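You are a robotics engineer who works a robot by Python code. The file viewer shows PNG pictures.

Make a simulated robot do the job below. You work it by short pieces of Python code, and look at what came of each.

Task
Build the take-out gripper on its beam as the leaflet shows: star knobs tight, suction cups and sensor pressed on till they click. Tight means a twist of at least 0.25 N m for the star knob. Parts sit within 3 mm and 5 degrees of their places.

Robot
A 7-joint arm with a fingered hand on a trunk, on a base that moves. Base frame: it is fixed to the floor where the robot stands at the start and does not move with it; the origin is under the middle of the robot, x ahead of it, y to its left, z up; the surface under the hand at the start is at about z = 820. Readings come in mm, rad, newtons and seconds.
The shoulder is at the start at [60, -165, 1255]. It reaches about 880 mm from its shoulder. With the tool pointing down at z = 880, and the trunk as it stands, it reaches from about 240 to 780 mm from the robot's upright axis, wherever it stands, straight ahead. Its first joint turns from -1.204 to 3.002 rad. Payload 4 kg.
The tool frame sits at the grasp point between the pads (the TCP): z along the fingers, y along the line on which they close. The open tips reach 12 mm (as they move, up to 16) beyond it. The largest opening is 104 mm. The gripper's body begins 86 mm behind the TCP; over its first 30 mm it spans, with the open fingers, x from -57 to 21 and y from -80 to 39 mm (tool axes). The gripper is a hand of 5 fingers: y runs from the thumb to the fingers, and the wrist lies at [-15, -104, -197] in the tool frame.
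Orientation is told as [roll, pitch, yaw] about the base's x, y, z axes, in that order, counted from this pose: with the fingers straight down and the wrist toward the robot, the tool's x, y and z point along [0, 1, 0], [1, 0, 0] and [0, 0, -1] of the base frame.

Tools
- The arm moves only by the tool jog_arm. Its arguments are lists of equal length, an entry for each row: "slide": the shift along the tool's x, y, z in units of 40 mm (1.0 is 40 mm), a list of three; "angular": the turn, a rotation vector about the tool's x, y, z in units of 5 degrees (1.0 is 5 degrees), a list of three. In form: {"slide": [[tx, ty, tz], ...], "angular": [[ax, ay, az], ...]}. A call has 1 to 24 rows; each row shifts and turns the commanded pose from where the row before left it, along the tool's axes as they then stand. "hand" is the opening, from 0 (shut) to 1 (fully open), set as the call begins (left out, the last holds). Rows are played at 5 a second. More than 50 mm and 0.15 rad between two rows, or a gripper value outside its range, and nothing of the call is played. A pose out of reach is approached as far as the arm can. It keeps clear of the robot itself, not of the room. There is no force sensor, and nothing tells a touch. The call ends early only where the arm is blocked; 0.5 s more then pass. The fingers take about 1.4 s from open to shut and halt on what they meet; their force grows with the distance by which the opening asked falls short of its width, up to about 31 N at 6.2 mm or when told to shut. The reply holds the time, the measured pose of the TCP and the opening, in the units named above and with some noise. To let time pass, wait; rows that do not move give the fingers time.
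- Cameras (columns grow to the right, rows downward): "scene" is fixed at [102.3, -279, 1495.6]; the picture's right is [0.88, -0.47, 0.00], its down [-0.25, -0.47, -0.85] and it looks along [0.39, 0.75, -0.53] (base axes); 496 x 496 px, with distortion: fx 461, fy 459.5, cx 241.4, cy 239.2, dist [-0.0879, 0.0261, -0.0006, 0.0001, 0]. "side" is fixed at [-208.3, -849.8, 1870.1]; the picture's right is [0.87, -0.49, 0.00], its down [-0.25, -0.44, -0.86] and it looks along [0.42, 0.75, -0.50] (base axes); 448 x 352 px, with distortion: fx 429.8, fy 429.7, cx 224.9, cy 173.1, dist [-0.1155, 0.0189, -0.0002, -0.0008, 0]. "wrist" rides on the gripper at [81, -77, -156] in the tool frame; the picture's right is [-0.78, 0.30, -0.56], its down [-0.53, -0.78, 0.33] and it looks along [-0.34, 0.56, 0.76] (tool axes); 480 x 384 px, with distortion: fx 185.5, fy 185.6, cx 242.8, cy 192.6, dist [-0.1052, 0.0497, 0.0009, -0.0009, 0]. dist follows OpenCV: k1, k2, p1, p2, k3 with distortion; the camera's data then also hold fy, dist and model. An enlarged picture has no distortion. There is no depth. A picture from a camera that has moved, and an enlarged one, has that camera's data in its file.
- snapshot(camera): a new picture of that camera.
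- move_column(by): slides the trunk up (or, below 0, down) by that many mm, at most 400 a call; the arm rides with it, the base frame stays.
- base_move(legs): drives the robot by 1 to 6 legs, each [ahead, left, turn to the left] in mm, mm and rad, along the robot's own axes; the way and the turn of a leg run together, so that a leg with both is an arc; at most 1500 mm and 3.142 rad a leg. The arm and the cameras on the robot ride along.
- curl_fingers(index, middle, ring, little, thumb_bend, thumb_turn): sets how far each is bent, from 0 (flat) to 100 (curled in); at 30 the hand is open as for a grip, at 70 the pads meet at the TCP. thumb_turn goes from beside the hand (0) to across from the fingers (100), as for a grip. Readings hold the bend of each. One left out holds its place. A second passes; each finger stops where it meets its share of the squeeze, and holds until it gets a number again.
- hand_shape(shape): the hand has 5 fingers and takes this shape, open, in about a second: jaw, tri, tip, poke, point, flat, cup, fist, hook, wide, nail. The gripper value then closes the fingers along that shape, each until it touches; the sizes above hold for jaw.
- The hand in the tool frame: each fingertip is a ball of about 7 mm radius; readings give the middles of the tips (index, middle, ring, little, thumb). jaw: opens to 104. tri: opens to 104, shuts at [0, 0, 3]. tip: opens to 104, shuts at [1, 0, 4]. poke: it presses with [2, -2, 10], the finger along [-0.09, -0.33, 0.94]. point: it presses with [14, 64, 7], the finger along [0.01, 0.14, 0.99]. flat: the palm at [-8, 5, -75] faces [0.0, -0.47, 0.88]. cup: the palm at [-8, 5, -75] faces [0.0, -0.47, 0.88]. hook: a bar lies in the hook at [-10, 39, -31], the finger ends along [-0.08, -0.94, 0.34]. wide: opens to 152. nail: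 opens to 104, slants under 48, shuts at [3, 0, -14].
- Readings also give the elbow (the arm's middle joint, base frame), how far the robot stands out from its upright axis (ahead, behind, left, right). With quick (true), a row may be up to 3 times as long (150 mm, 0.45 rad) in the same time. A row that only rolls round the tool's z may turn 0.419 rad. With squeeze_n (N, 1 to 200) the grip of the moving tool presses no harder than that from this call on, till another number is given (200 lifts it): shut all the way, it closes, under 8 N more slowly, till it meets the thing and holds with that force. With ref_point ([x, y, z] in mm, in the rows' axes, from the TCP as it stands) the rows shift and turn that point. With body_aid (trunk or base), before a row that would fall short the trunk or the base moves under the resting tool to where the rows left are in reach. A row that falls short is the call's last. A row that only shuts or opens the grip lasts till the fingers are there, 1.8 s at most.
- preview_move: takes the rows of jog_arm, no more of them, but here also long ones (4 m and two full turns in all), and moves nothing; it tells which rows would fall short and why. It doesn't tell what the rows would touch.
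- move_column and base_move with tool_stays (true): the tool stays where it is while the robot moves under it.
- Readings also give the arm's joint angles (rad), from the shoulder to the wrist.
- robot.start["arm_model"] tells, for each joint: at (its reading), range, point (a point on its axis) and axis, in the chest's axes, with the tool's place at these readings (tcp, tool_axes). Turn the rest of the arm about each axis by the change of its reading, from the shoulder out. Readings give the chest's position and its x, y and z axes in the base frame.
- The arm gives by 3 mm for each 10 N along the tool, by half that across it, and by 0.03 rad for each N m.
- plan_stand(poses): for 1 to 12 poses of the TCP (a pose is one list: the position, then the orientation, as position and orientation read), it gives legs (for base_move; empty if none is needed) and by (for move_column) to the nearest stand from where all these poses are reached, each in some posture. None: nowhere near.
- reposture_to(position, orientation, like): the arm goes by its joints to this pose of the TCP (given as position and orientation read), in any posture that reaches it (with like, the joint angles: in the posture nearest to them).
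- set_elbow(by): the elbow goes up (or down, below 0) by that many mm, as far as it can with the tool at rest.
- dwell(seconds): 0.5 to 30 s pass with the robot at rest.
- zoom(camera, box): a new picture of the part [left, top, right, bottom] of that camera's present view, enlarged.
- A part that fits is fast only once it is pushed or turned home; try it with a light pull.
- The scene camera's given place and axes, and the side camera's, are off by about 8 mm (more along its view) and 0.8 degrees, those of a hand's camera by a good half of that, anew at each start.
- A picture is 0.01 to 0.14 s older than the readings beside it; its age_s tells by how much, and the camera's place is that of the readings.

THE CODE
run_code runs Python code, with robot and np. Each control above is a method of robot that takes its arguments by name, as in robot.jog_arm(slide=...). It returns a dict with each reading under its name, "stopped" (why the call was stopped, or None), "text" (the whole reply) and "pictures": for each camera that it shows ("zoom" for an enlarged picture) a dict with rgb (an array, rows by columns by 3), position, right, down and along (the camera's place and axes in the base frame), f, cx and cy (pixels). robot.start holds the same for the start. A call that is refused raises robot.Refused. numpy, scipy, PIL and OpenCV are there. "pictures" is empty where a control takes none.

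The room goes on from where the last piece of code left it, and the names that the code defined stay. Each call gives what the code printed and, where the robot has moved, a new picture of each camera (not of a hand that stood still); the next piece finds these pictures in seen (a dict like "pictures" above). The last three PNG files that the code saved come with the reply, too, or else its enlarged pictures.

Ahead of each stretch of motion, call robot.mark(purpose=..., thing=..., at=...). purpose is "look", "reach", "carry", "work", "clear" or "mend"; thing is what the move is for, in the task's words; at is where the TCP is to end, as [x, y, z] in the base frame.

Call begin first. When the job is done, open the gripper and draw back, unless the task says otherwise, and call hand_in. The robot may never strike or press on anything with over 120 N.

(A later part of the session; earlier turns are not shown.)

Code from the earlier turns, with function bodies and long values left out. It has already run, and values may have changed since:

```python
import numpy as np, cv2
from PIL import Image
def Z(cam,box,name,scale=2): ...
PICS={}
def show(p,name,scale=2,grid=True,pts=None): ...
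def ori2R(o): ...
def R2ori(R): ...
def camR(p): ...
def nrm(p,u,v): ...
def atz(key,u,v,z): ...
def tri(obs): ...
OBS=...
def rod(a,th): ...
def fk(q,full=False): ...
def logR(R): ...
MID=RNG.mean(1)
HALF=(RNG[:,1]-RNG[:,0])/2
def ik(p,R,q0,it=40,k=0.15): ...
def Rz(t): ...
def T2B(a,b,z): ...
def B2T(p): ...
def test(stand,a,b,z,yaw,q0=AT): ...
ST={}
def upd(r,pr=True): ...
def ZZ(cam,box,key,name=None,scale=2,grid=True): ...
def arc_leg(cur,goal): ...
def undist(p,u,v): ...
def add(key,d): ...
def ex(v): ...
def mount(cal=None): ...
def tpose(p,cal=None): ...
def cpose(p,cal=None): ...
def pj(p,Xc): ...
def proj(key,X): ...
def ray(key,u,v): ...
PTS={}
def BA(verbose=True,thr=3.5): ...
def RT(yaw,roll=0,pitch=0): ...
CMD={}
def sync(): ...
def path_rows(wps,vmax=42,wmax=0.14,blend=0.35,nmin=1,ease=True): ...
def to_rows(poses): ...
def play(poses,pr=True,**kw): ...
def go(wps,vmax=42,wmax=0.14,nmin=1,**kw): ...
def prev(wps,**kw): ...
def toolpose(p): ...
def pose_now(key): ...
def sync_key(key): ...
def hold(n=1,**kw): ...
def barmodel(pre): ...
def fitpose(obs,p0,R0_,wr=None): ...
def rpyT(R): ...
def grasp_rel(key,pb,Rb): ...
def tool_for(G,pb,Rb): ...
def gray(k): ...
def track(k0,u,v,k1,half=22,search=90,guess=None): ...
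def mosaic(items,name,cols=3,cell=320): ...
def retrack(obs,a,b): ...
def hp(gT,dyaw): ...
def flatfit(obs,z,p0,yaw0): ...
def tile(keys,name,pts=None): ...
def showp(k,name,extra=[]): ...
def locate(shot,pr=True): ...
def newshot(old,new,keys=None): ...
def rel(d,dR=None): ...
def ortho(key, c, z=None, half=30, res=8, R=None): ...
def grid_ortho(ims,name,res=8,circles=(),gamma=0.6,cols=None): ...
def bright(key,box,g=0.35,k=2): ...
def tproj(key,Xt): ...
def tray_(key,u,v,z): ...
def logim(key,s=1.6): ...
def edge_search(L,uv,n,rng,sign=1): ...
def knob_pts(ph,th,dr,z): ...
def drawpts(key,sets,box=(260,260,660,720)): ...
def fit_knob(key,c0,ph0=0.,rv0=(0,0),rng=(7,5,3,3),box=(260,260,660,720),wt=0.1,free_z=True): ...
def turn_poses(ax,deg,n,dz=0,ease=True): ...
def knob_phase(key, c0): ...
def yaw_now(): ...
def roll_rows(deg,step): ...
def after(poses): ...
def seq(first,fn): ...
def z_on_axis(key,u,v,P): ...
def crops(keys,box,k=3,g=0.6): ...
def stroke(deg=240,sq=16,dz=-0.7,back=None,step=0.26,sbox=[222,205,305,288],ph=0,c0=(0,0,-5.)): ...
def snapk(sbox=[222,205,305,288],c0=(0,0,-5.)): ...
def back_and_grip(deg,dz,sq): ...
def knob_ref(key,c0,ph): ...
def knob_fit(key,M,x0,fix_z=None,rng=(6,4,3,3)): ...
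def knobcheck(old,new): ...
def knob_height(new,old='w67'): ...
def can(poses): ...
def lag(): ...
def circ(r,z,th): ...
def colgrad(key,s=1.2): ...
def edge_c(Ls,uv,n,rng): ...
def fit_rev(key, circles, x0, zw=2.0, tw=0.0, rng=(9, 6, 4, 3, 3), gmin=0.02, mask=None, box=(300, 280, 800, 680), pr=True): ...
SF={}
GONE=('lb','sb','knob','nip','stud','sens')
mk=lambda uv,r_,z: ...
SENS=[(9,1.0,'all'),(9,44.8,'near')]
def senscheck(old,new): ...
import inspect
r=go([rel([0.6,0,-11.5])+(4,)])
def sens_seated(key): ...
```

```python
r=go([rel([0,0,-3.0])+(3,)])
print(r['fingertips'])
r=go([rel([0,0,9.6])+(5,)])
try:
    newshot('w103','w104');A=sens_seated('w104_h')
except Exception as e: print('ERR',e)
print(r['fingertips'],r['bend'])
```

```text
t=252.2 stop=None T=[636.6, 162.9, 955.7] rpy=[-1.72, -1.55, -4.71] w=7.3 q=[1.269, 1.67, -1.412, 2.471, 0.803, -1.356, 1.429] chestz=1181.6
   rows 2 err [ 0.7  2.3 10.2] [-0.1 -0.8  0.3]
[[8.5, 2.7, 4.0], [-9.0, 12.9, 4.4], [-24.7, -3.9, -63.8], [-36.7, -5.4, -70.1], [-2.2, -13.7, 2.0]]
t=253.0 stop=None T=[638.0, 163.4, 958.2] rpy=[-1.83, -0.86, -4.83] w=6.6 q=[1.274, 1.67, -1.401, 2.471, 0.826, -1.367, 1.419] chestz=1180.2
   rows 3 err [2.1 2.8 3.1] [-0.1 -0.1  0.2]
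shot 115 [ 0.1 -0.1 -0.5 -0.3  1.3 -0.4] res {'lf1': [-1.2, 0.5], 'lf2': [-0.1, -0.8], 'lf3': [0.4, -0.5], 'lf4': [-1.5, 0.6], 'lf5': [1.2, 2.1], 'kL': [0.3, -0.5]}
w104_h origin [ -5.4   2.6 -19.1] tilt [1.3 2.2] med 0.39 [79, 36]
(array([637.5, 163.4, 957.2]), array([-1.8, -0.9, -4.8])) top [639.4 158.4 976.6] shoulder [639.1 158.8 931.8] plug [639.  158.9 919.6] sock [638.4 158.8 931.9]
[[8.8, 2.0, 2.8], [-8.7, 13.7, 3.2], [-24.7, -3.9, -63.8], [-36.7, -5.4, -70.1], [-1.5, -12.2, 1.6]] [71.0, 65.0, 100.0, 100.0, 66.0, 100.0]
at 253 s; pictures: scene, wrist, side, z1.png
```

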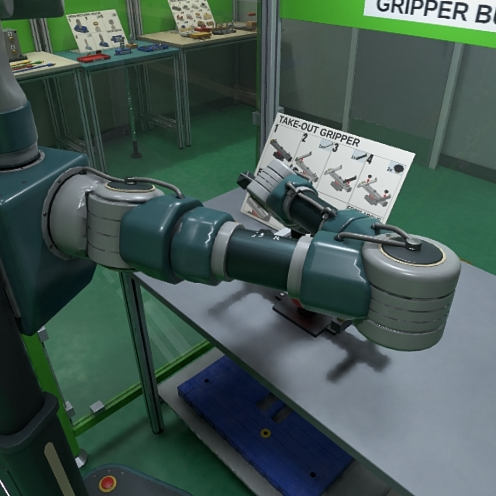

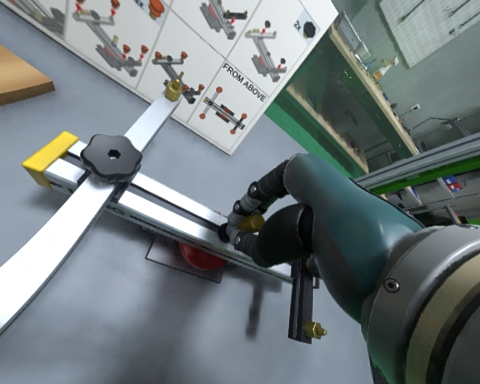

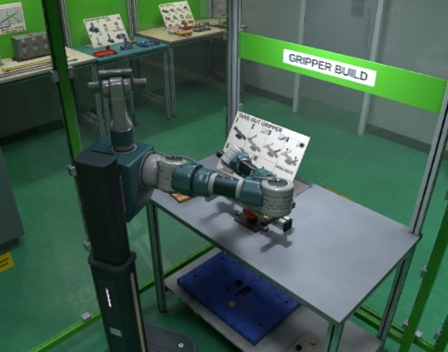

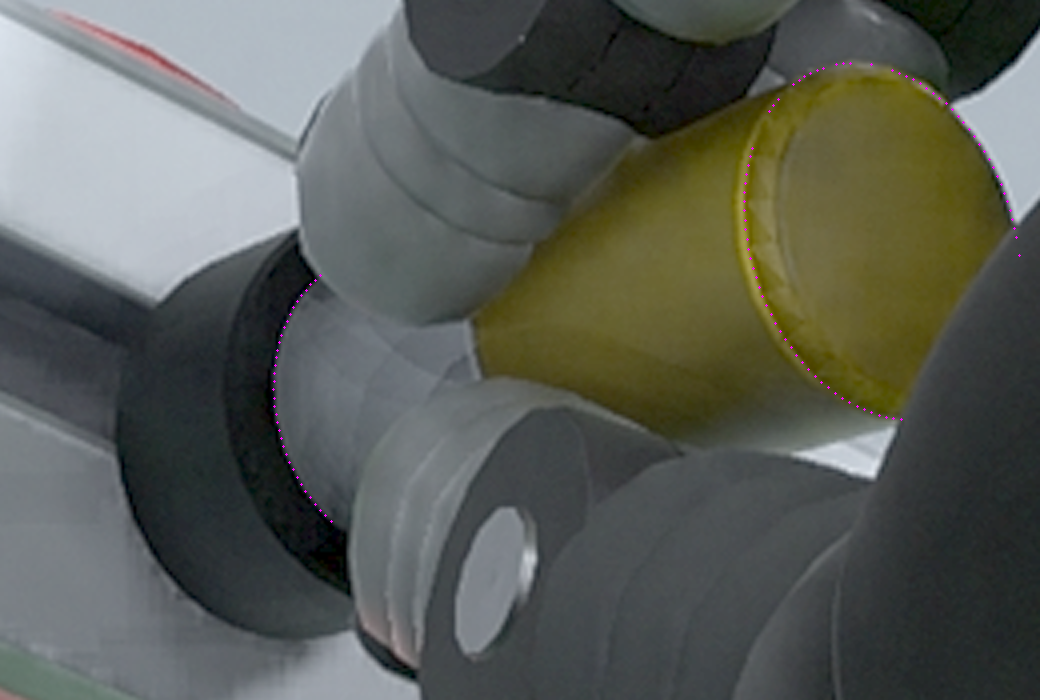

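```python
r=go([rel([0,0,2.2])+(3,)])
try:
    newshot('w104','w105');A=sens_seated('w105_h')
except Exception as e: print('ERR',e)
print(B2T(CMD['p']),r['fingertips'],r['bend'])
```

```text
t=253.6 stop=None T=[637.9, 163.4, 958.5] rpy=[-1.83, -0.74, -4.71] w=6.5 q=[1.274, 1.669, -1.4, 2.471, 0.827, -1.368, 1.417] chestz=1180.4
   rows 2 err [2.  2.7 1.2] [-0.1  0.1  0.3]
shot 116 [ 0.2 -0.2 -0.4 -0.2  1.  -0.5] res {'lf1': [-0.8, 0.5], 'lf2': [0.2, -1.0], 'lf3': [0.7, -0.5], 'lf4': [-1.3, 0.6], 'lf5': [0.5, 2.0], 'kL': [0.3, -0.4]}
w105_h origin [ -5.4   2.7 -18.7] tilt [1.2 2.3] med 0.27 [75, 37]
(array([637.4, 163.3, 957.7]), array([-1.8, -0.8, -4.8])) top [639.5 158.3 976.5] shoulder [639.1 158.7 931.8] plug [639.1 158.8 919.6] sock [638.4 158.8 931.9]
[635.9 160.6 957.3] [[8.8, 2.0, 2.8], [-8.7, 13.7, 3.2], [-24.7, -3.9, -63.8], [-36.7, -5.4, -70.1], [-1.5, -12.2, 1.6]] [71.0, 65.0, 100.0, 100.0, 66.0, 100.0]
at 254 s; pictures: scene, wrist, side, z1.png
```

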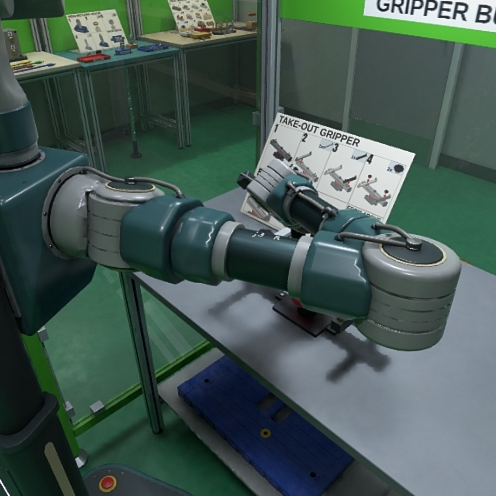

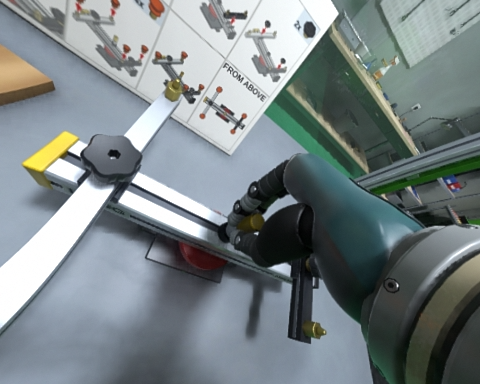

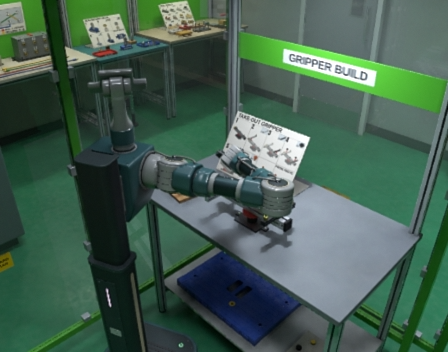

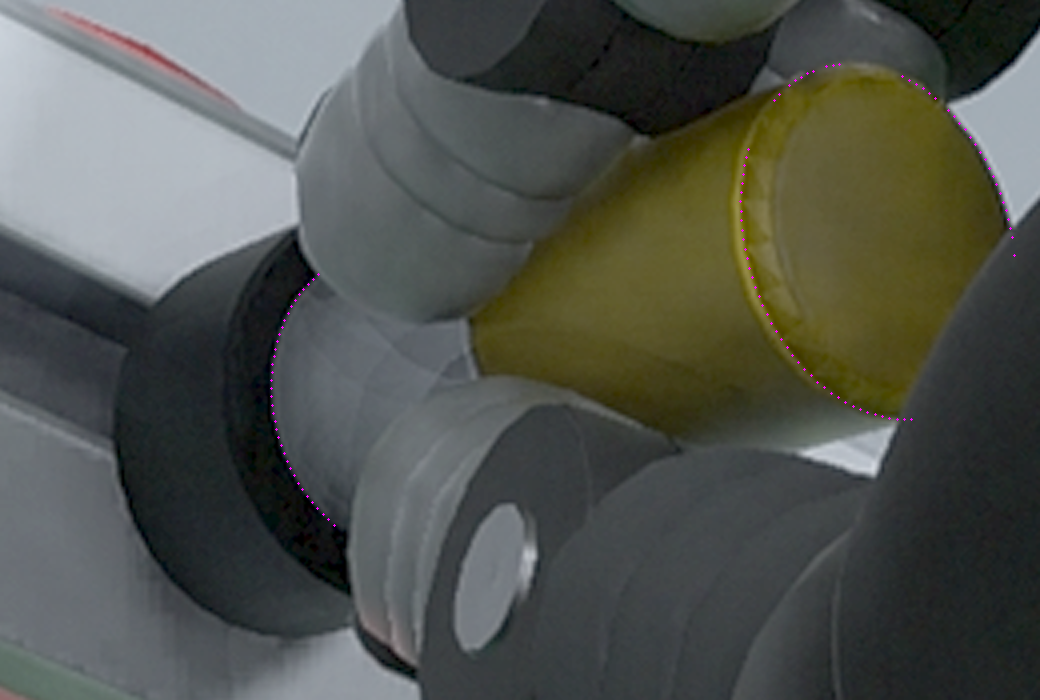

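```python
robot.mark(purpose='clear',thing='sensor',at=T2B(637.5,163,1030).tolist())
r=hold(2,hand=0.56,squeeze_n=16)
try:
    newshot('w105','w106');A=sens_seated('w106_h')
except Exception as e: print('ERR',e)
print(B2T(CMD['p']),r['fingertips'],r['bend'])
print([k for k in PICS if k.startswith('s')][-40:])
print({k:[o[0] for o in OBS[k]] for k in OBS if k.startswith('cup') or k.startswith('n')})
```

```text
t=255.7 stop=None T=[637.9, 161.1, 959.9] rpy=[-1.95, -0.86, -4.94] w=58.1 q=[1.276, 1.67, -1.398, 2.471, 0.829, -1.372, 1.417] chestz=1181.6
   rows 2 err [2.1 0.4 2.6] [-0.2 -0.   0. ]
shot 117 [ 0.3  0.7 -0.3  0.   1.2  0.1] res {'lf1': [-1.1, 1.0], 'lf2': [0.4, -1.6], 'lf3': [0.9, -1.0], 'lf4': [-1.9, 0.9], 'lf5': [-0.4, 1.5], 'kL': [0.3, -0.7]}
w106_h origin [ -4.1   2.1 -17.2] tilt [1.4 2.3] med 0.41 [102, 39]
(array([637.9, 161.7, 959.4]), array([-1.9, -0.8, -4.9])) top [639.5 158.1 976.8] shoulder [639.  158.5 932. ] plug [638.9 158.6 919.8] sock [638.4 158.8 931.9]
[635.9 160.6 957.3] [[7.6, 35.6, 4.3], [-9.3, 36.9, 4.3], [-24.7, -6.6, -56.8], [-36.2, -7.9, -60.3], [0.7, -37.3, 2.8]] [48.0, 47.0, 95.0, 96.0, 48.0, 100.0]
['s36', 's37', 's38', 's39', 's40', 's41', 's42', 's43', 's44', 's45', 's46', 's47', 's48', 's49', 's50', 's51', 's60', 's63', 's70', 's71', 's72', 's73', 's74', 's75', 's76', 's77', 's78', 's79', 's80', 's81', 's82', 's83', 's84', 's85', 's86', 's86t', 's87', 's88', 's90', 's93']
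{'cup1': ['s_tray1', 'd_tray', 'w2_tray', 'w7_all', 'w8_t', 'w9_t', 'w13_t', 'w14_t', 'w23_a', 'w24_a', 'w25_a', 'w26_a', 'w27_a'], 'cup2': ['s_tray1', 'd_tray', 'w2_tray', 'w7_all', 'w8_t', 'w9_t', 'w10_all', 'w13_t', 'w14_t', 'w23_a', 'w24_a', 'w25_a', 'w26_a', 'w27_a'], 'cup3': ['s_tray1', 'd_tray', 'w2_tray', 'w7_all', 'w8_t', 'w9_t', 'w10_all', 'w11_all', 'w13_t', 'w14_t', 'w17_t', 'w20_a', 'w60_a'], 'cup4': ['s_tray1', 'd_tray', 'w2_tray', 'w7_all', 'w8_t', 'w9_t', 'w10_all', 'w11_all', 'w13_t', 'w14_t', 'w17_t', 'w20_a', 'w60_a'], 'nipL_near': ['w14_n2', 's17b', 'w23_a'], 'nipL_far': ['w14_e', 's14', 'w17_t', 'w23_e', 'w24_e', 'w25_e', 'w26_e', 'w27_e'], 'nipS_near': ['w19_a', 's19', 'w63_n', 'w64_n', 'w65_n', 'w66_n', 'w67_n'], 'nipS_far': ['w63_f', 'w64_f', 'w65_f', 'w66_f', 'w67_f'], 'nL_far': ['s60'], 'nL_near': ['s60'], 'nS_far': ['s90'], 'nS_near': ['s90']}
at 256 s; pictures: scene, wrist, side, z1.png
```

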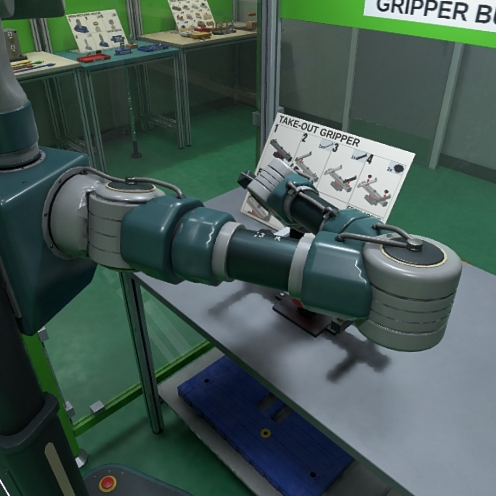

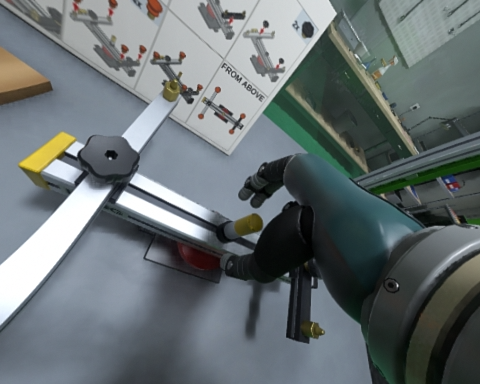

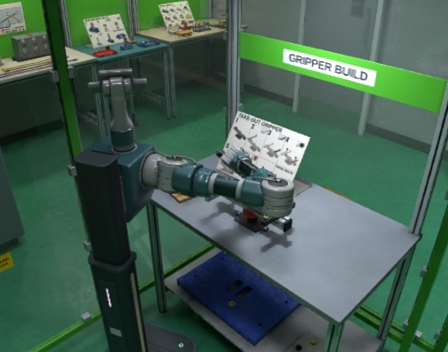

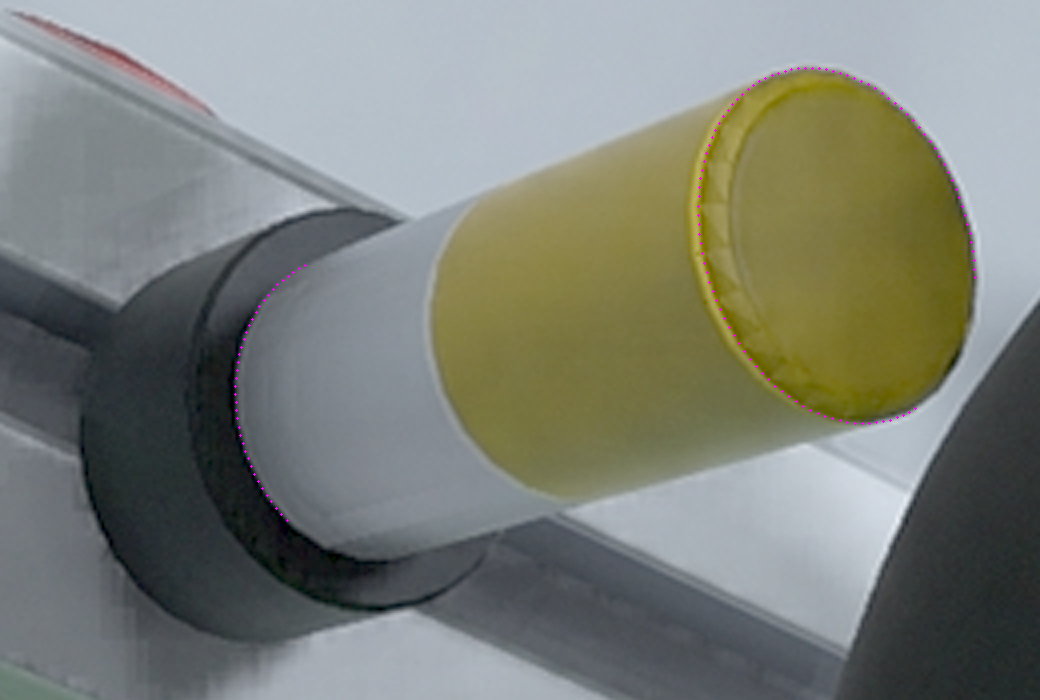

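```python
ZZ('wrist',[132,56,212,120],'w106_lf','z1.png');ZZ('wrist',[272,298,352,362],'w106_sn','z2.png')
for k in ['s_tray1','w2_tray','w8_t','w9_t','w13_t','w14_t','w23_a','w60_a']:
    p=PICS[k];print(k,p['rgb'].shape,round(p['f']),B2T(np.array(p['position'])),[np.round(proj(k,PTS[c])) for c in ['cup1','cup2','cup3','cup4']])
show(PICS['s_tray1'],'z3.png',2,False)
print([k for k in PICS if k.startswith('w')][-90:])
```

```text
s_tray1 (496, 496, 3) 2731 [  25.6 -296.1 1495.6] [array([299., 497.]), array([454., 646.]), array([588., 399.]), array([751., 540.])]
w2_tray (384, 480, 3) 518 [ 574.9  657.4 1248.1] [array([289., 378.]), array([409., 606.]), array([517., 200.]), array([623., 396.])]
w8_t (384, 480, 3) 708 [ 626.7  208.6 1137.8] [array([472., 169.]), array([332., 277.]), array([666., 323.]), array([551., 447.])]
w9_t (384, 480, 3) 708 [ 633.1  201.7 1132. ] [array([537., 231.]), array([397., 324.]), array([719., 384.]), array([601., 495.])]
w13_t (384, 480, 3) 605 [ 559.5  213.8 1132.7] [array([538., 219.]), array([429., 316.]), array([691., 372.]), array([603., 482.])]
w14_t (384, 480, 3) 605 [ 559.4  209.2 1127.2] [array([551., 204.]), array([443., 299.]), array([704., 358.]), array([618., 467.])]
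w23_a (384, 480, 3) 337 [ 589.3  187.7 1137.5] [array([704., 314.]), array([636., 339.]), array([760., 405.]), array([698., 440.])]
w60_a (384, 480, 3) 352 [ 581.2  505.4 1046.5] [array([ 36., 237.]), array([-127.,  623.]), array([377., 311.]), array([320., 624.])]
['w46_h', 'w47_h', 'w48_h', 'w49_h', 'w50_h', 'w51_h', 'w60_a', 'w60_h', 'w61_h', 'w62_h', 'w63_h', 'w63_a', 'w63_n', 'w63_f', 'w63_e', 'w64_h', 'w64_n', 'w64_f', 'w64_e', 'w65_h', 'w65_n', 'w65_f', 'w65_e', 'w66_h', 'w66_n', 'w66_f', 'w66_e', 'w67_h', 'w67_n', 'w67_f', 'w67_e', 'w70_h', 'w71_h', 'w71_n', 'w71_f', 'w71_e', 'w72_h', 'w73_h', 'w74_h', 'w75_h', 'w76_h', 'w77_h', 'w78_h', 'w79_h', 'w80_h', 'w81_h', 'w82_h', 'w83_h', 'w84_h', 'w85_h', 'w86_h', 'w86_t', 'w87_h', 'w88_h', 'w88_n', 'w88_f', 'w88_s', 'w90_a', 'w91_h', 'w92_h', 'w93_h', 'w93_a', 'w94_h', 'w94_a', 'w95_h', 'w95_a', 'w96_h', 'w96_a', 'w97_h', 'w97_a', 'w98_h', 'w98_a', 'w99_h', 'w99_a', 'w100_h', 'w100_a', 'w101_h', 'w101_a', 'w102_h', 'w102_a', 'w103_h', 'w103_a', 'w104_h', 'w104_a', 'w105_h', 'w105_a', 'w106_h', 'w106_a', 'w106_lf', 'w106_sn']
at 256 s; pictures: z1.png, z2.png, z3.png
```

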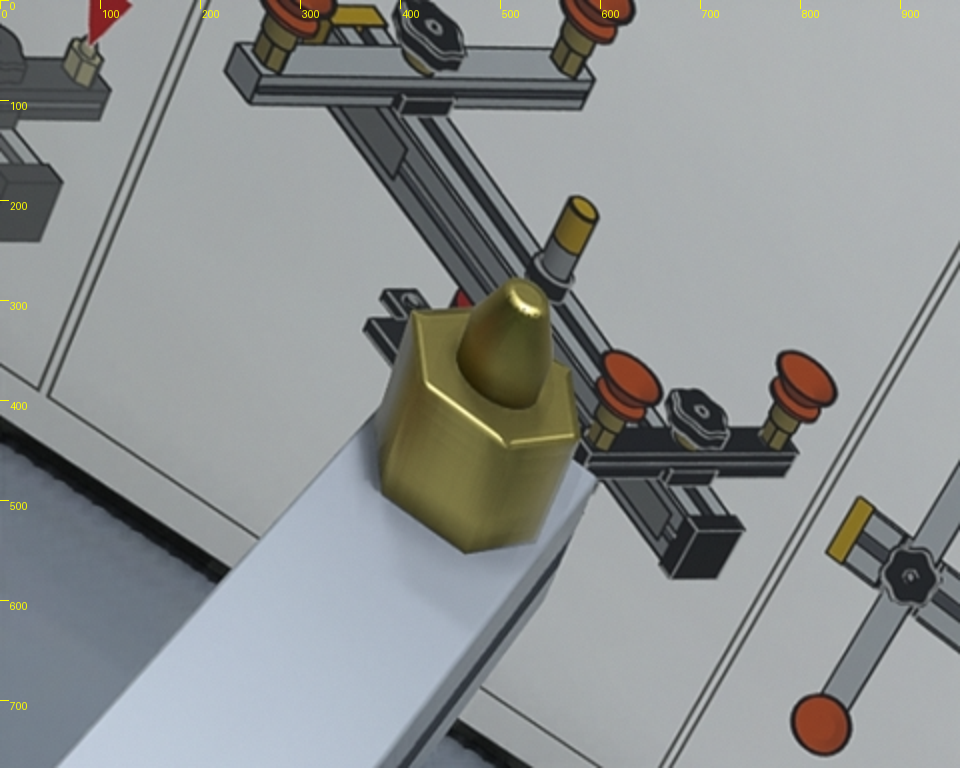

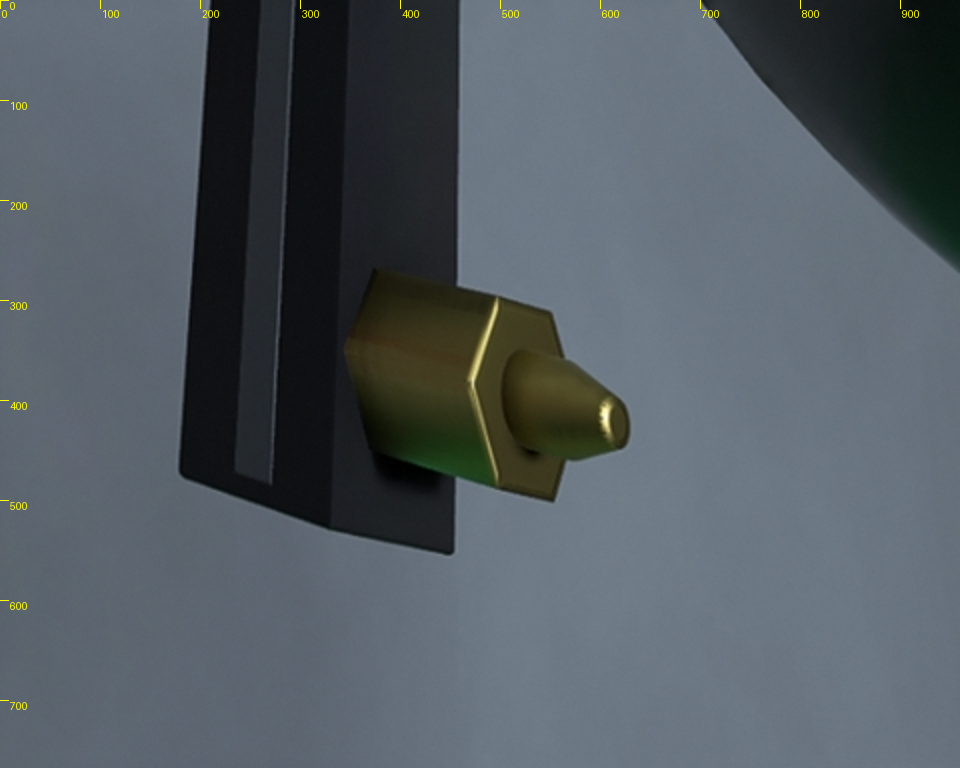

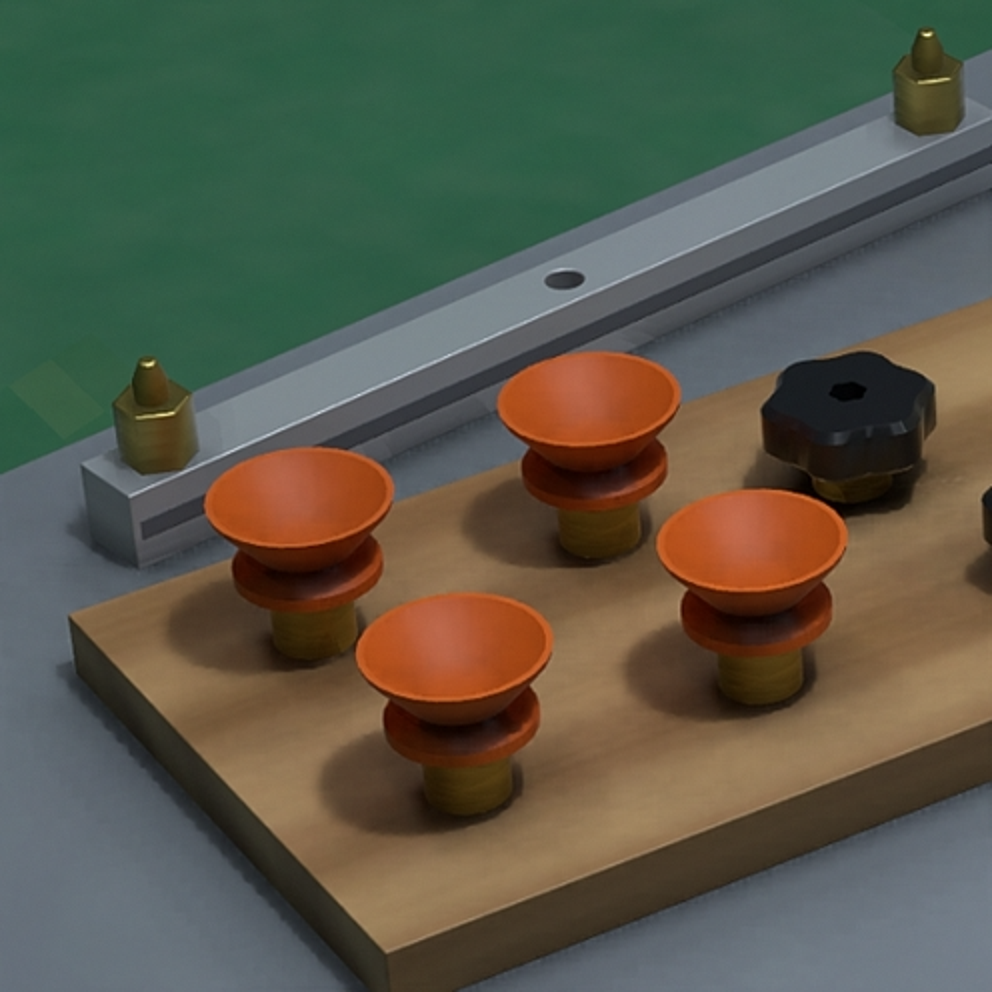

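```python
ZZ('wrist',[200,140,330,300],'w106_g')
p=PICS['w106_g'];print(p['rgb'].shape)
im=(255*(gray('w106_g')/255.)**0.55).astype(np.uint8).copy();print(im.shape)
for t in ST['r']['fingertips']:
    u,v=tproj('w106_g',np.array(t,float));cv2.circle(im,(int(u),int(v)),4,(255,0,0),-1)
for t,sg in [(ST['r']['fingertips'][0],1),(ST['r']['fingertips'][4],-1)]:
    for ang,c in [(0,(0,255,0)),(15,(255,255,0)),(30,(255,0,255)),(45,(0,255,255))]:
        for L in [10,20,30]:
            q=np.array(t)+L*np.array([0,sg*np.sin(np.radians(ang)),-np.cos(np.radians(ang))]);u,v=tproj('w106_g',q);cv2.circle(im,(int(u),int(v)),3,c,-1)
Image.fromarray(im).save('z1.png')
show(PICS['w60_a'],'z2.png',2,False)
```

```text
(384, 480, 3)
(768, 960, 3)
at 256 s; pictures: z1.png, z2.png
```

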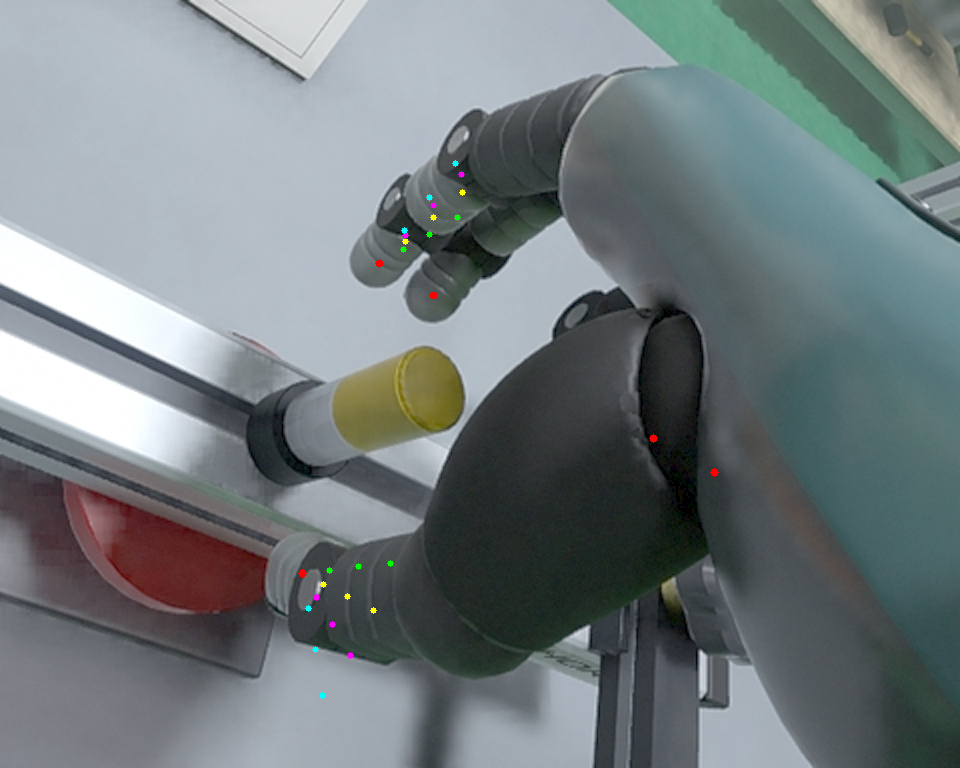

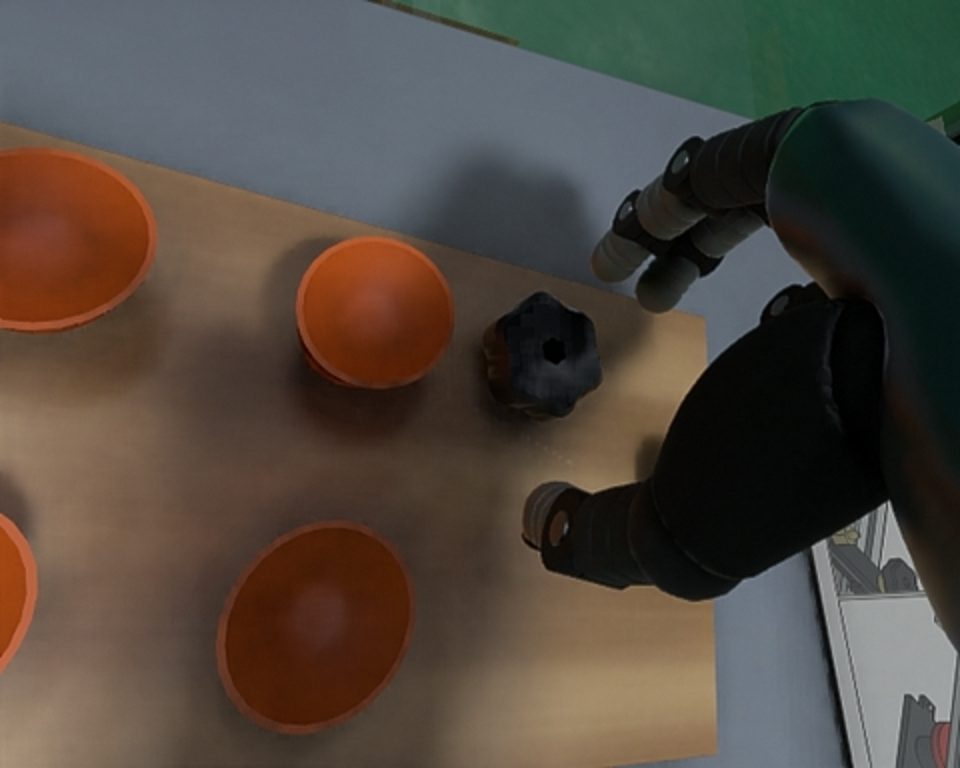

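```python
print(GONE, list(PTS))
for n in ['nL_near','nL_far','nS_near','nS_far']: print(n,B2T(PTS[n]),OBS[n])
```

```text
('lb', 'sb', 'knob', 'nip', 'stud', 'sens') ['studS', 'sb_hole', 'sb_near', 'sb_far', 'sb_c1', 'studL', 'sock', 'lb_hole', 'lb_near', 'lb_far', 'knobA', 'knobB', 'sens', 'cup1', 'cup2', 'cup3', 'cup4', 'trayC1', 'trayC2', 'leafBL', 'lbC4', 'lbC4b', 'trayC3', 'trayC4', 'lbC1', 'lbC2', 'lbC2b', 'lf1', 'lf2', 'lf3', 'lf4', 'lf5', 'sbC1', 'sbC2', 'sbC2b', 'sbC4', 'lbC3', 'nipL_near', 'nipL_far', 'nipS_near', 'nipS_far', 'knobA_old', 'knobB_old', 'kL', 'kS', 'nL_far', 'nL_near', 'nS_far', 'nS_near']
nL_near [523.2 287.  963. ] [('s60', 26, 587)]
nL_far [753.  290.7 962.8] [('s60', 931, 107)]
nS_near [564.   29.  962.2] [('s90', 95, 540)]
nS_far [713.8  30.2 962.1] [('s90', 658, 111)]
at 256 s; pictures: none, as the robot has not moved
```

```python
N=['nL_near','nL_far','nS_near','nS_far']
tiles=[];info=[]
for k in ['w86_t','w88_n','w88_f','w88_s','w90_a','w93_a','w95_a','w106_a','w106_lf','w106_sn']:
    for n in N:
        o,R=cpose(PICS[k])
        if (PTS[n]-o)@R[:,2]<20: continue
        u,v=proj(k,PTS[n])
        if 15<u<945 and 15<v<753:
            G=cv2.copyMakeBorder(gray(k),100,100,100,100,cv2.BORDER_REPLICATE);ui,vi=int(round(u)),int(round(v))
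            t=cv2.resize((255*(G[vi+60:vi+140,ui+60:ui+140]/255.)**0.6).astype(np.uint8),None,fx=4,fy=4,interpolation=cv2.INTER_CUBIC)
            cv2.drawMarker(t,(int((u-ui+40.5)*4),int((v-vi+40.5)*4)),(255,0,0),cv2.MARKER_CROSS,10,1);cv2.putText(t,k+' '+n,(4,16),0,.55,(255,0,255),1)
            tiles.append(t);print(len(tiles)-1,k,n,round(u,1),round(v,1),'origin',ui-40,vi-40,'px/mm',round(2*PICS[k]['f']/np.linalg.norm(PTS[n]-o),1))
while len(tiles)%4: tiles.append(np.zeros_like(tiles[0]))
Image.fromarray(np.vstack([np.hstack(tiles[i:i+4]) for i in range(0,len(tiles),4)])).save('z1.png')
```

```text
0 w86_t nL_far 253.0 84.4 origin 213 44 px/mm 3.0
1 w88_n nS_far 578.8 214.7 origin 539 175 px/mm 8.1
2 w88_f nS_near 544.8 442.7 origin 505 403 px/mm 9.1
3 w93_a nL_far 513.6 140.4 origin 474 100 px/mm 3.3
4 w95_a nL_far 537.4 104.7 origin 497 65 px/mm 3.4
5 w106_a nL_far 555.7 52.3 origin 516 12 px/mm 3.5
6 w106_lf nL_far 516.5 292.4 origin 476 252 px/mm 8.3
7 w106_sn nS_near 601.3 422.2 origin 561 382 px/mm 7.6
at 256 s; pictures: z1.png
```

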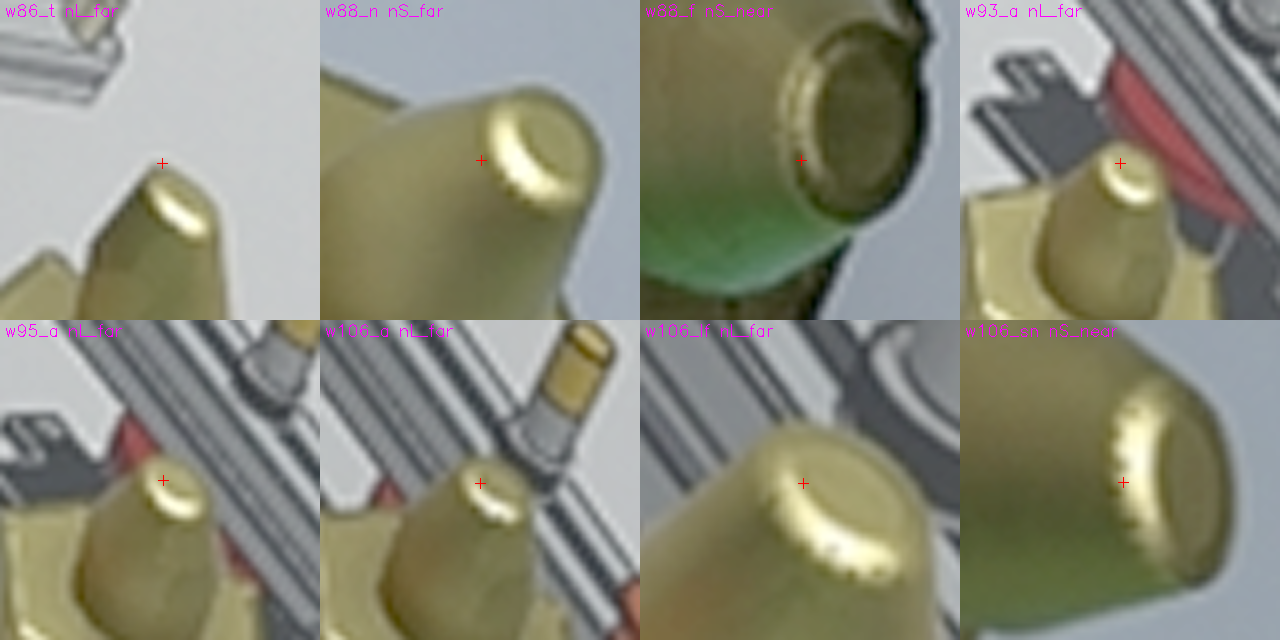

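```python
add('w86_t',{'nL_far':(258.8,92.6)});add('w88_n',{'nS_far':(594.8,210.3)});add('w88_f',{'nS_near':(560.8,432.1)})
add('w93_a',{'nL_far':(517.3,141.6)});add('w95_a',{'nL_far':(541.1,105.8)});add('w106_lf',{'nL_far':(528.1,294.1)});add('w106_sn',{'nS_near':(618.6,424.6)})
for n in N:
    print(n,[ (o[0],B2T(atz(*o,962.5))[:2]) for o in OBS[n]])
    if len(OBS[n])>1: X,e=tri(OBS[n]);print('   tri',B2T(X),e)
```

```text
nL_near [('s60', array([522.9, 287.9]))]
nL_far [('s60', array([753.1, 289.8])), ('w86_t', array([753.4, 289.1])), ('w93_a', array([753.7, 290. ])), ('w95_a', array([753.8, 290.1])), ('w106_lf', array([754.2, 290. ]))]
   tri [754.2 290.2 962.1] [0.4, 0.3, 0.0, 0.1, 0.4]
nS_near [('s90', array([563.7,  29.2])), ('w88_f', array([564.7,  27.4])), ('w106_sn', array([564.1,  26.6]))]
   tri [564.1  28.4 963.2] [1.0, 0.9, 0.3]
nS_far [('s90', array([713.7,  29.4])), ('w88_n', array([715.1,  28.1]))]
   tri [713.7  29.1 963.2] [0.6, 0.6]
at 256 s; pictures: none, as the robot has not moved
```

```python
NP={'nL_far':(753.8,289.9),'nL_near':(523.3,288.2),'nS_near':(564.1,28.3),'nS_far':(714.0,28.9)}
for n,(a,b) in NP.items(): PTS[n]=T2B(a,b,962.6)
import types
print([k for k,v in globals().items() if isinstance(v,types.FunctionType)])
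print(robot.start['arm_model'])
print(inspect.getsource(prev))
```

```text
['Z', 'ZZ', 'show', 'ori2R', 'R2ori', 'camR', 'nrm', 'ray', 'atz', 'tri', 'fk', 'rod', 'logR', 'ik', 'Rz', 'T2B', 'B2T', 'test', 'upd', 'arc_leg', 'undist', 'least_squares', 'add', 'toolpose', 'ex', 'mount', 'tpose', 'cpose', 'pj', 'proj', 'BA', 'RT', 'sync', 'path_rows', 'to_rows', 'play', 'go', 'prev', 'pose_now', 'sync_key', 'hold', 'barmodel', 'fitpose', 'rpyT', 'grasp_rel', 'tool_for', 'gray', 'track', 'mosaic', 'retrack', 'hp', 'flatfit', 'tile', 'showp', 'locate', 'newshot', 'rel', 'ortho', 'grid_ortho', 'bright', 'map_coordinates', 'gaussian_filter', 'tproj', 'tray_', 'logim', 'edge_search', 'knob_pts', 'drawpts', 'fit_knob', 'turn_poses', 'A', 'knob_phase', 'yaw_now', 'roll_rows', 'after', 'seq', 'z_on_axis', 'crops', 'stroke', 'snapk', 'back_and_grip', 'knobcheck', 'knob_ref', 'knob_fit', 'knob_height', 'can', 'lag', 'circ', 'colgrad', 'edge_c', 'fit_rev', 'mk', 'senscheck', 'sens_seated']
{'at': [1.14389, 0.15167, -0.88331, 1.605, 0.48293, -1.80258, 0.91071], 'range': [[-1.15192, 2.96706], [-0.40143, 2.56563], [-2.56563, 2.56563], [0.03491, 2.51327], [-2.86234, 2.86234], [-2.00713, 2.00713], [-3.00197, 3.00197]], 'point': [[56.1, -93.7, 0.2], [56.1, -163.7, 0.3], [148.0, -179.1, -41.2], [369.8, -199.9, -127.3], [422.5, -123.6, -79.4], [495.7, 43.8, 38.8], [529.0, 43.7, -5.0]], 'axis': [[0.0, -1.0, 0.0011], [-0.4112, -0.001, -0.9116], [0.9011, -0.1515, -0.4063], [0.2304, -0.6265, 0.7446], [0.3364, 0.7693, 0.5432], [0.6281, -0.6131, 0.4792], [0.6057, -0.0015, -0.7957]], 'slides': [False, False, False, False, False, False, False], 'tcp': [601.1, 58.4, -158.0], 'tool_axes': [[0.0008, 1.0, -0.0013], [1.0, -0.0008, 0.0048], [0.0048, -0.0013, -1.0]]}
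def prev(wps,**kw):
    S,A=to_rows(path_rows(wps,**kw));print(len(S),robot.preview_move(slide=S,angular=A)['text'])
at 256 s; pictures: none, as the robot has not moved
```

```python
r=ST['r'];CP=np.array(r['chest position']);CA=np.array(r['chest axes']).T
def simpath(wps,dz=0,q=None,k=0.15):
    q=np.array(ST['r']['joint angles'] if q is None else q);C=CP+[0,0,dz];out=[]
    last=(B2T(CMD['p'])+[0,0,dz],-5)
    for nm,a,b,z,yaw in wps:
        for s in np.linspace(0,1,9)[1:]:
            p=T2B(*(last[0]*(1-s)+np.array([a,b,z])*s));R=RT(last[1]*(1-s)+yaw*s)
            q,e,pts=ik(CA.T@(p-C),CA.T@R,q,it=12,k=k)
        last=(np.array([a,b,z],float),yaw)
        print(f"{nm:8s} e={e:.1f} marg={np.min(HALF-np.abs(q-MID)):.2f} j{np.argmin(HALF-np.abs(q-MID))+1} q={np.round(q,2).tolist()} elbow={np.round(B2T(C+CA@pts[3])).tolist()} wrist={np.round(B2T(C+CA@pts[5])).tolist()} sh={np.round(B2T(C+CA@pts[1])).tolist()}")
W=[('cup4',624,488,862,37),('nS_far',714,29,985,37),('cup2',555,498,862,37),('nS_near',564,28,985,37),('cup3',635,557,862,37),('nL_far',754,290,985,37),('cup1',565,567,862,37),('nL_near',523,288,985,37)]
for dz in [0,80,160]:
    print(dz);simpath(W,dz)
```

```text
0
cup4     e=0.0 marg=0.48 j4 q=[1.14, 0.72, -1.46, 2.03, 0.61, -1.28, 1.18] elbow=[583.0, 94.0, 1070.0] wrist=[549.0, 413.0, 1059.0] sh=[273.0, 180.0, 1181.0]
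nS_far   e=0.0 marg=0.67 j4 q=[1.16, 1.89, -1.28, 1.84, 1.86, -0.82, -0.33] elbow=[339.0, -152.0, 1221.0] wrist=[639.0, -46.0, 1182.0] sh=[273.0, 180.0, 1181.0]
cup2     e=0.0 marg=0.34 j4 q=[0.98, 0.62, -1.37, 2.18, 0.48, -1.5, 1.24] elbow=[568.0, 116.0, 1025.0] wrist=[480.0, 423.0, 1059.0] sh=[273.0, 180.0, 1181.0]
nS_near  e=0.0 marg=0.21 j2 q=[1.06, 2.35, -1.39, 2.28, 2.03, -0.6, -0.48] elbow=[202.0, -134.0, 1294.0] wrist=[490.0, -47.0, 1182.0] sh=[273.0, 180.0, 1181.0]
cup3     e=0.0 marg=0.60 j6 q=[0.95, 0.46, -1.19, 1.83, 0.52, -1.41, 0.98] elbow=[564.0, 166.0, 1006.0] wrist=[560.0, 482.0, 1059.0] sh=[273.0, 180.0, 1181.0]
nL_far   e=0.0 marg=0.58 j4 q=[1.1, 1.23, -1.0, 1.93, 1.18, -1.15, 0.48] elbow=[514.0, -55.0, 1131.0] wrist=[679.0, 215.0, 1182.0] sh=[273.0, 180.0, 1181.0]
cup1     e=0.0 marg=0.53 j6 q=[1.05, 0.43, -1.4, 1.97, 0.5, -1.48, 1.24] elbow=[577.0, 184.0, 1028.0] wrist=[490.0, 491.0, 1059.0] sh=[273.0, 180.0, 1181.0]
nL_near  e=152.8 marg=0.00 j4 q=[1.24, 1.54, -1.23, 2.51, 1.02, -1.24, 1.06] elbow=[441.0, -116.0, 1178.0] wrist=[515.0, 196.0, 1182.0] sh=[273.0, 180.0, 1181.0]
80
cup4     e=0.0 marg=0.60 j4 q=[0.97, 0.68, -1.48, 1.91, 0.43, -1.16, 1.19] elbow=[564.0, 96.0, 1106.0] wrist=[549.0, 413.0, 1059.0] sh=[273.0, 180.0, 1261.0]
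nS_far   e=0.0 marg=0.70 j4 q=[0.92, 1.84, -1.33, 1.82, 1.91, -0.54, -0.42] elbow=[362.0, -145.0, 1308.0] wrist=[639.0, -46.0, 1182.0] sh=[273.0, 180.0, 1261.0]
cup2     e=0.0 marg=0.47 j4 q=[0.73, 0.59, -1.31, 2.05, 0.27, -1.37, 1.16] elbow=[527.0, 106.0, 1047.0] wrist=[480.0, 423.0, 1059.0] sh=[273.0, 180.0, 1261.0]
nS_near  e=0.0 marg=0.27 j4 q=[0.42, 2.26, -1.36, 2.24, 0.47, 0.14, 1.06] elbow=[316.0, -103.0, 1446.0] wrist=[489.0, -47.0, 1182.0] sh=[273.0, 180.0, 1261.0]
cup3     e=0.0 marg=0.72 j6 q=[0.71, 0.4, -1.08, 1.71, 0.32, -1.29, 0.87] elbow=[518.0, 166.0, 1026.0] wrist=[560.0, 482.0, 1059.0] sh=[273.0, 180.0, 1261.0]
nL_far   e=0.0 marg=0.61 j4 q=[0.78, 1.17, -0.85, 1.9, 1.02, -1.04, 0.47] elbow=[503.0, -53.0, 1167.0] wrist=[679.0, 215.0, 1182.0] sh=[273.0, 180.0, 1261.0]
cup1     e=0.0 marg=0.61 j6 q=[0.73, 0.38, -1.24, 1.85, 0.25, -1.39, 1.07] elbow=[518.0, 174.0, 1026.0] wrist=[490.0, 492.0, 1059.0] sh=[273.0, 180.0, 1261.0]
nL_near  e=120.4 marg=0.00 j4 q=[0.64, 1.47, -1.05, 2.51, 0.58, -1.14, 1.15] elbow=[448.0, -110.0, 1226.0] wrist=[494.0, 202.0, 1165.0] sh=[273.0, 180.0, 1261.0]
160
cup4     e=0.0 marg=0.78 j4 q=[0.83, 0.62, -1.5, 1.73, 0.29, -1.01, 1.21] elbow=[544.0, 105.0, 1149.0] wrist=[549.0, 413.0, 1059.0] sh=[273.0, 180.0, 1341.0]
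nS_far   e=0.0 marg=0.79 j4 q=[0.79, 1.73, -1.41, 1.73, 2.02, -0.33, -0.57] elbow=[394.0, -137.0, 1368.0] wrist=[639.0, -47.0, 1182.0] sh=[273.0, 180.0, 1341.0]
cup2     e=0.0 marg=0.65 j4 q=[0.58, 0.55, -1.3, 1.86, 0.12, -1.19, 1.14] elbow=[493.0, 104.0, 1093.0] wrist=[480.0, 423.0, 1059.0] sh=[273.0, 180.0, 1341.0]
nS_near  e=0.0 marg=0.37 j4 q=[0.71, 2.03, -1.66, 2.14, -0.44, 0.01, 1.8] elbow=[324.0, -142.0, 1440.0] wrist=[490.0, -47.0, 1182.0] sh=[273.0, 180.0, 1341.0]
cup3     e=0.0 marg=0.68 j2 q=[0.48, 0.27, -0.89, 1.53, 0.14, -1.12, 0.69] elbow=[454.0, 180.0, 1053.0] wrist=[561.0, 482.0, 1059.0] sh=[273.0, 180.0, 1341.0]
nL_far   e=0.0 marg=0.70 j4 q=[0.46, 1.03, -0.63, 1.82, 0.85, -0.99, 0.38] elbow=[481.0, -37.0, 1182.0] wrist=[679.0, 215.0, 1182.0] sh=[273.0, 180.0, 1341.0]
cup1     e=0.0 marg=0.68 j2 q=[0.44, 0.28, -1.03, 1.67, 0.04, -1.22, 0.86] elbow=[441.0, 175.0, 1045.0] wrist=[490.0, 492.0, 1059.0] sh=[273.0, 180.0, 1341.0]
nL_near  e=8.3 marg=0.00 j4 q=[0.06, 1.28, -0.74, 2.51, 0.29, -1.1, 1.07] elbow=[427.0, -103.0, 1230.0] wrist=[451.0, 213.0, 1180.0] sh=[273.0, 180.0, 1341.0]
at 256 s; pictures: none, as the robot has not moved
```

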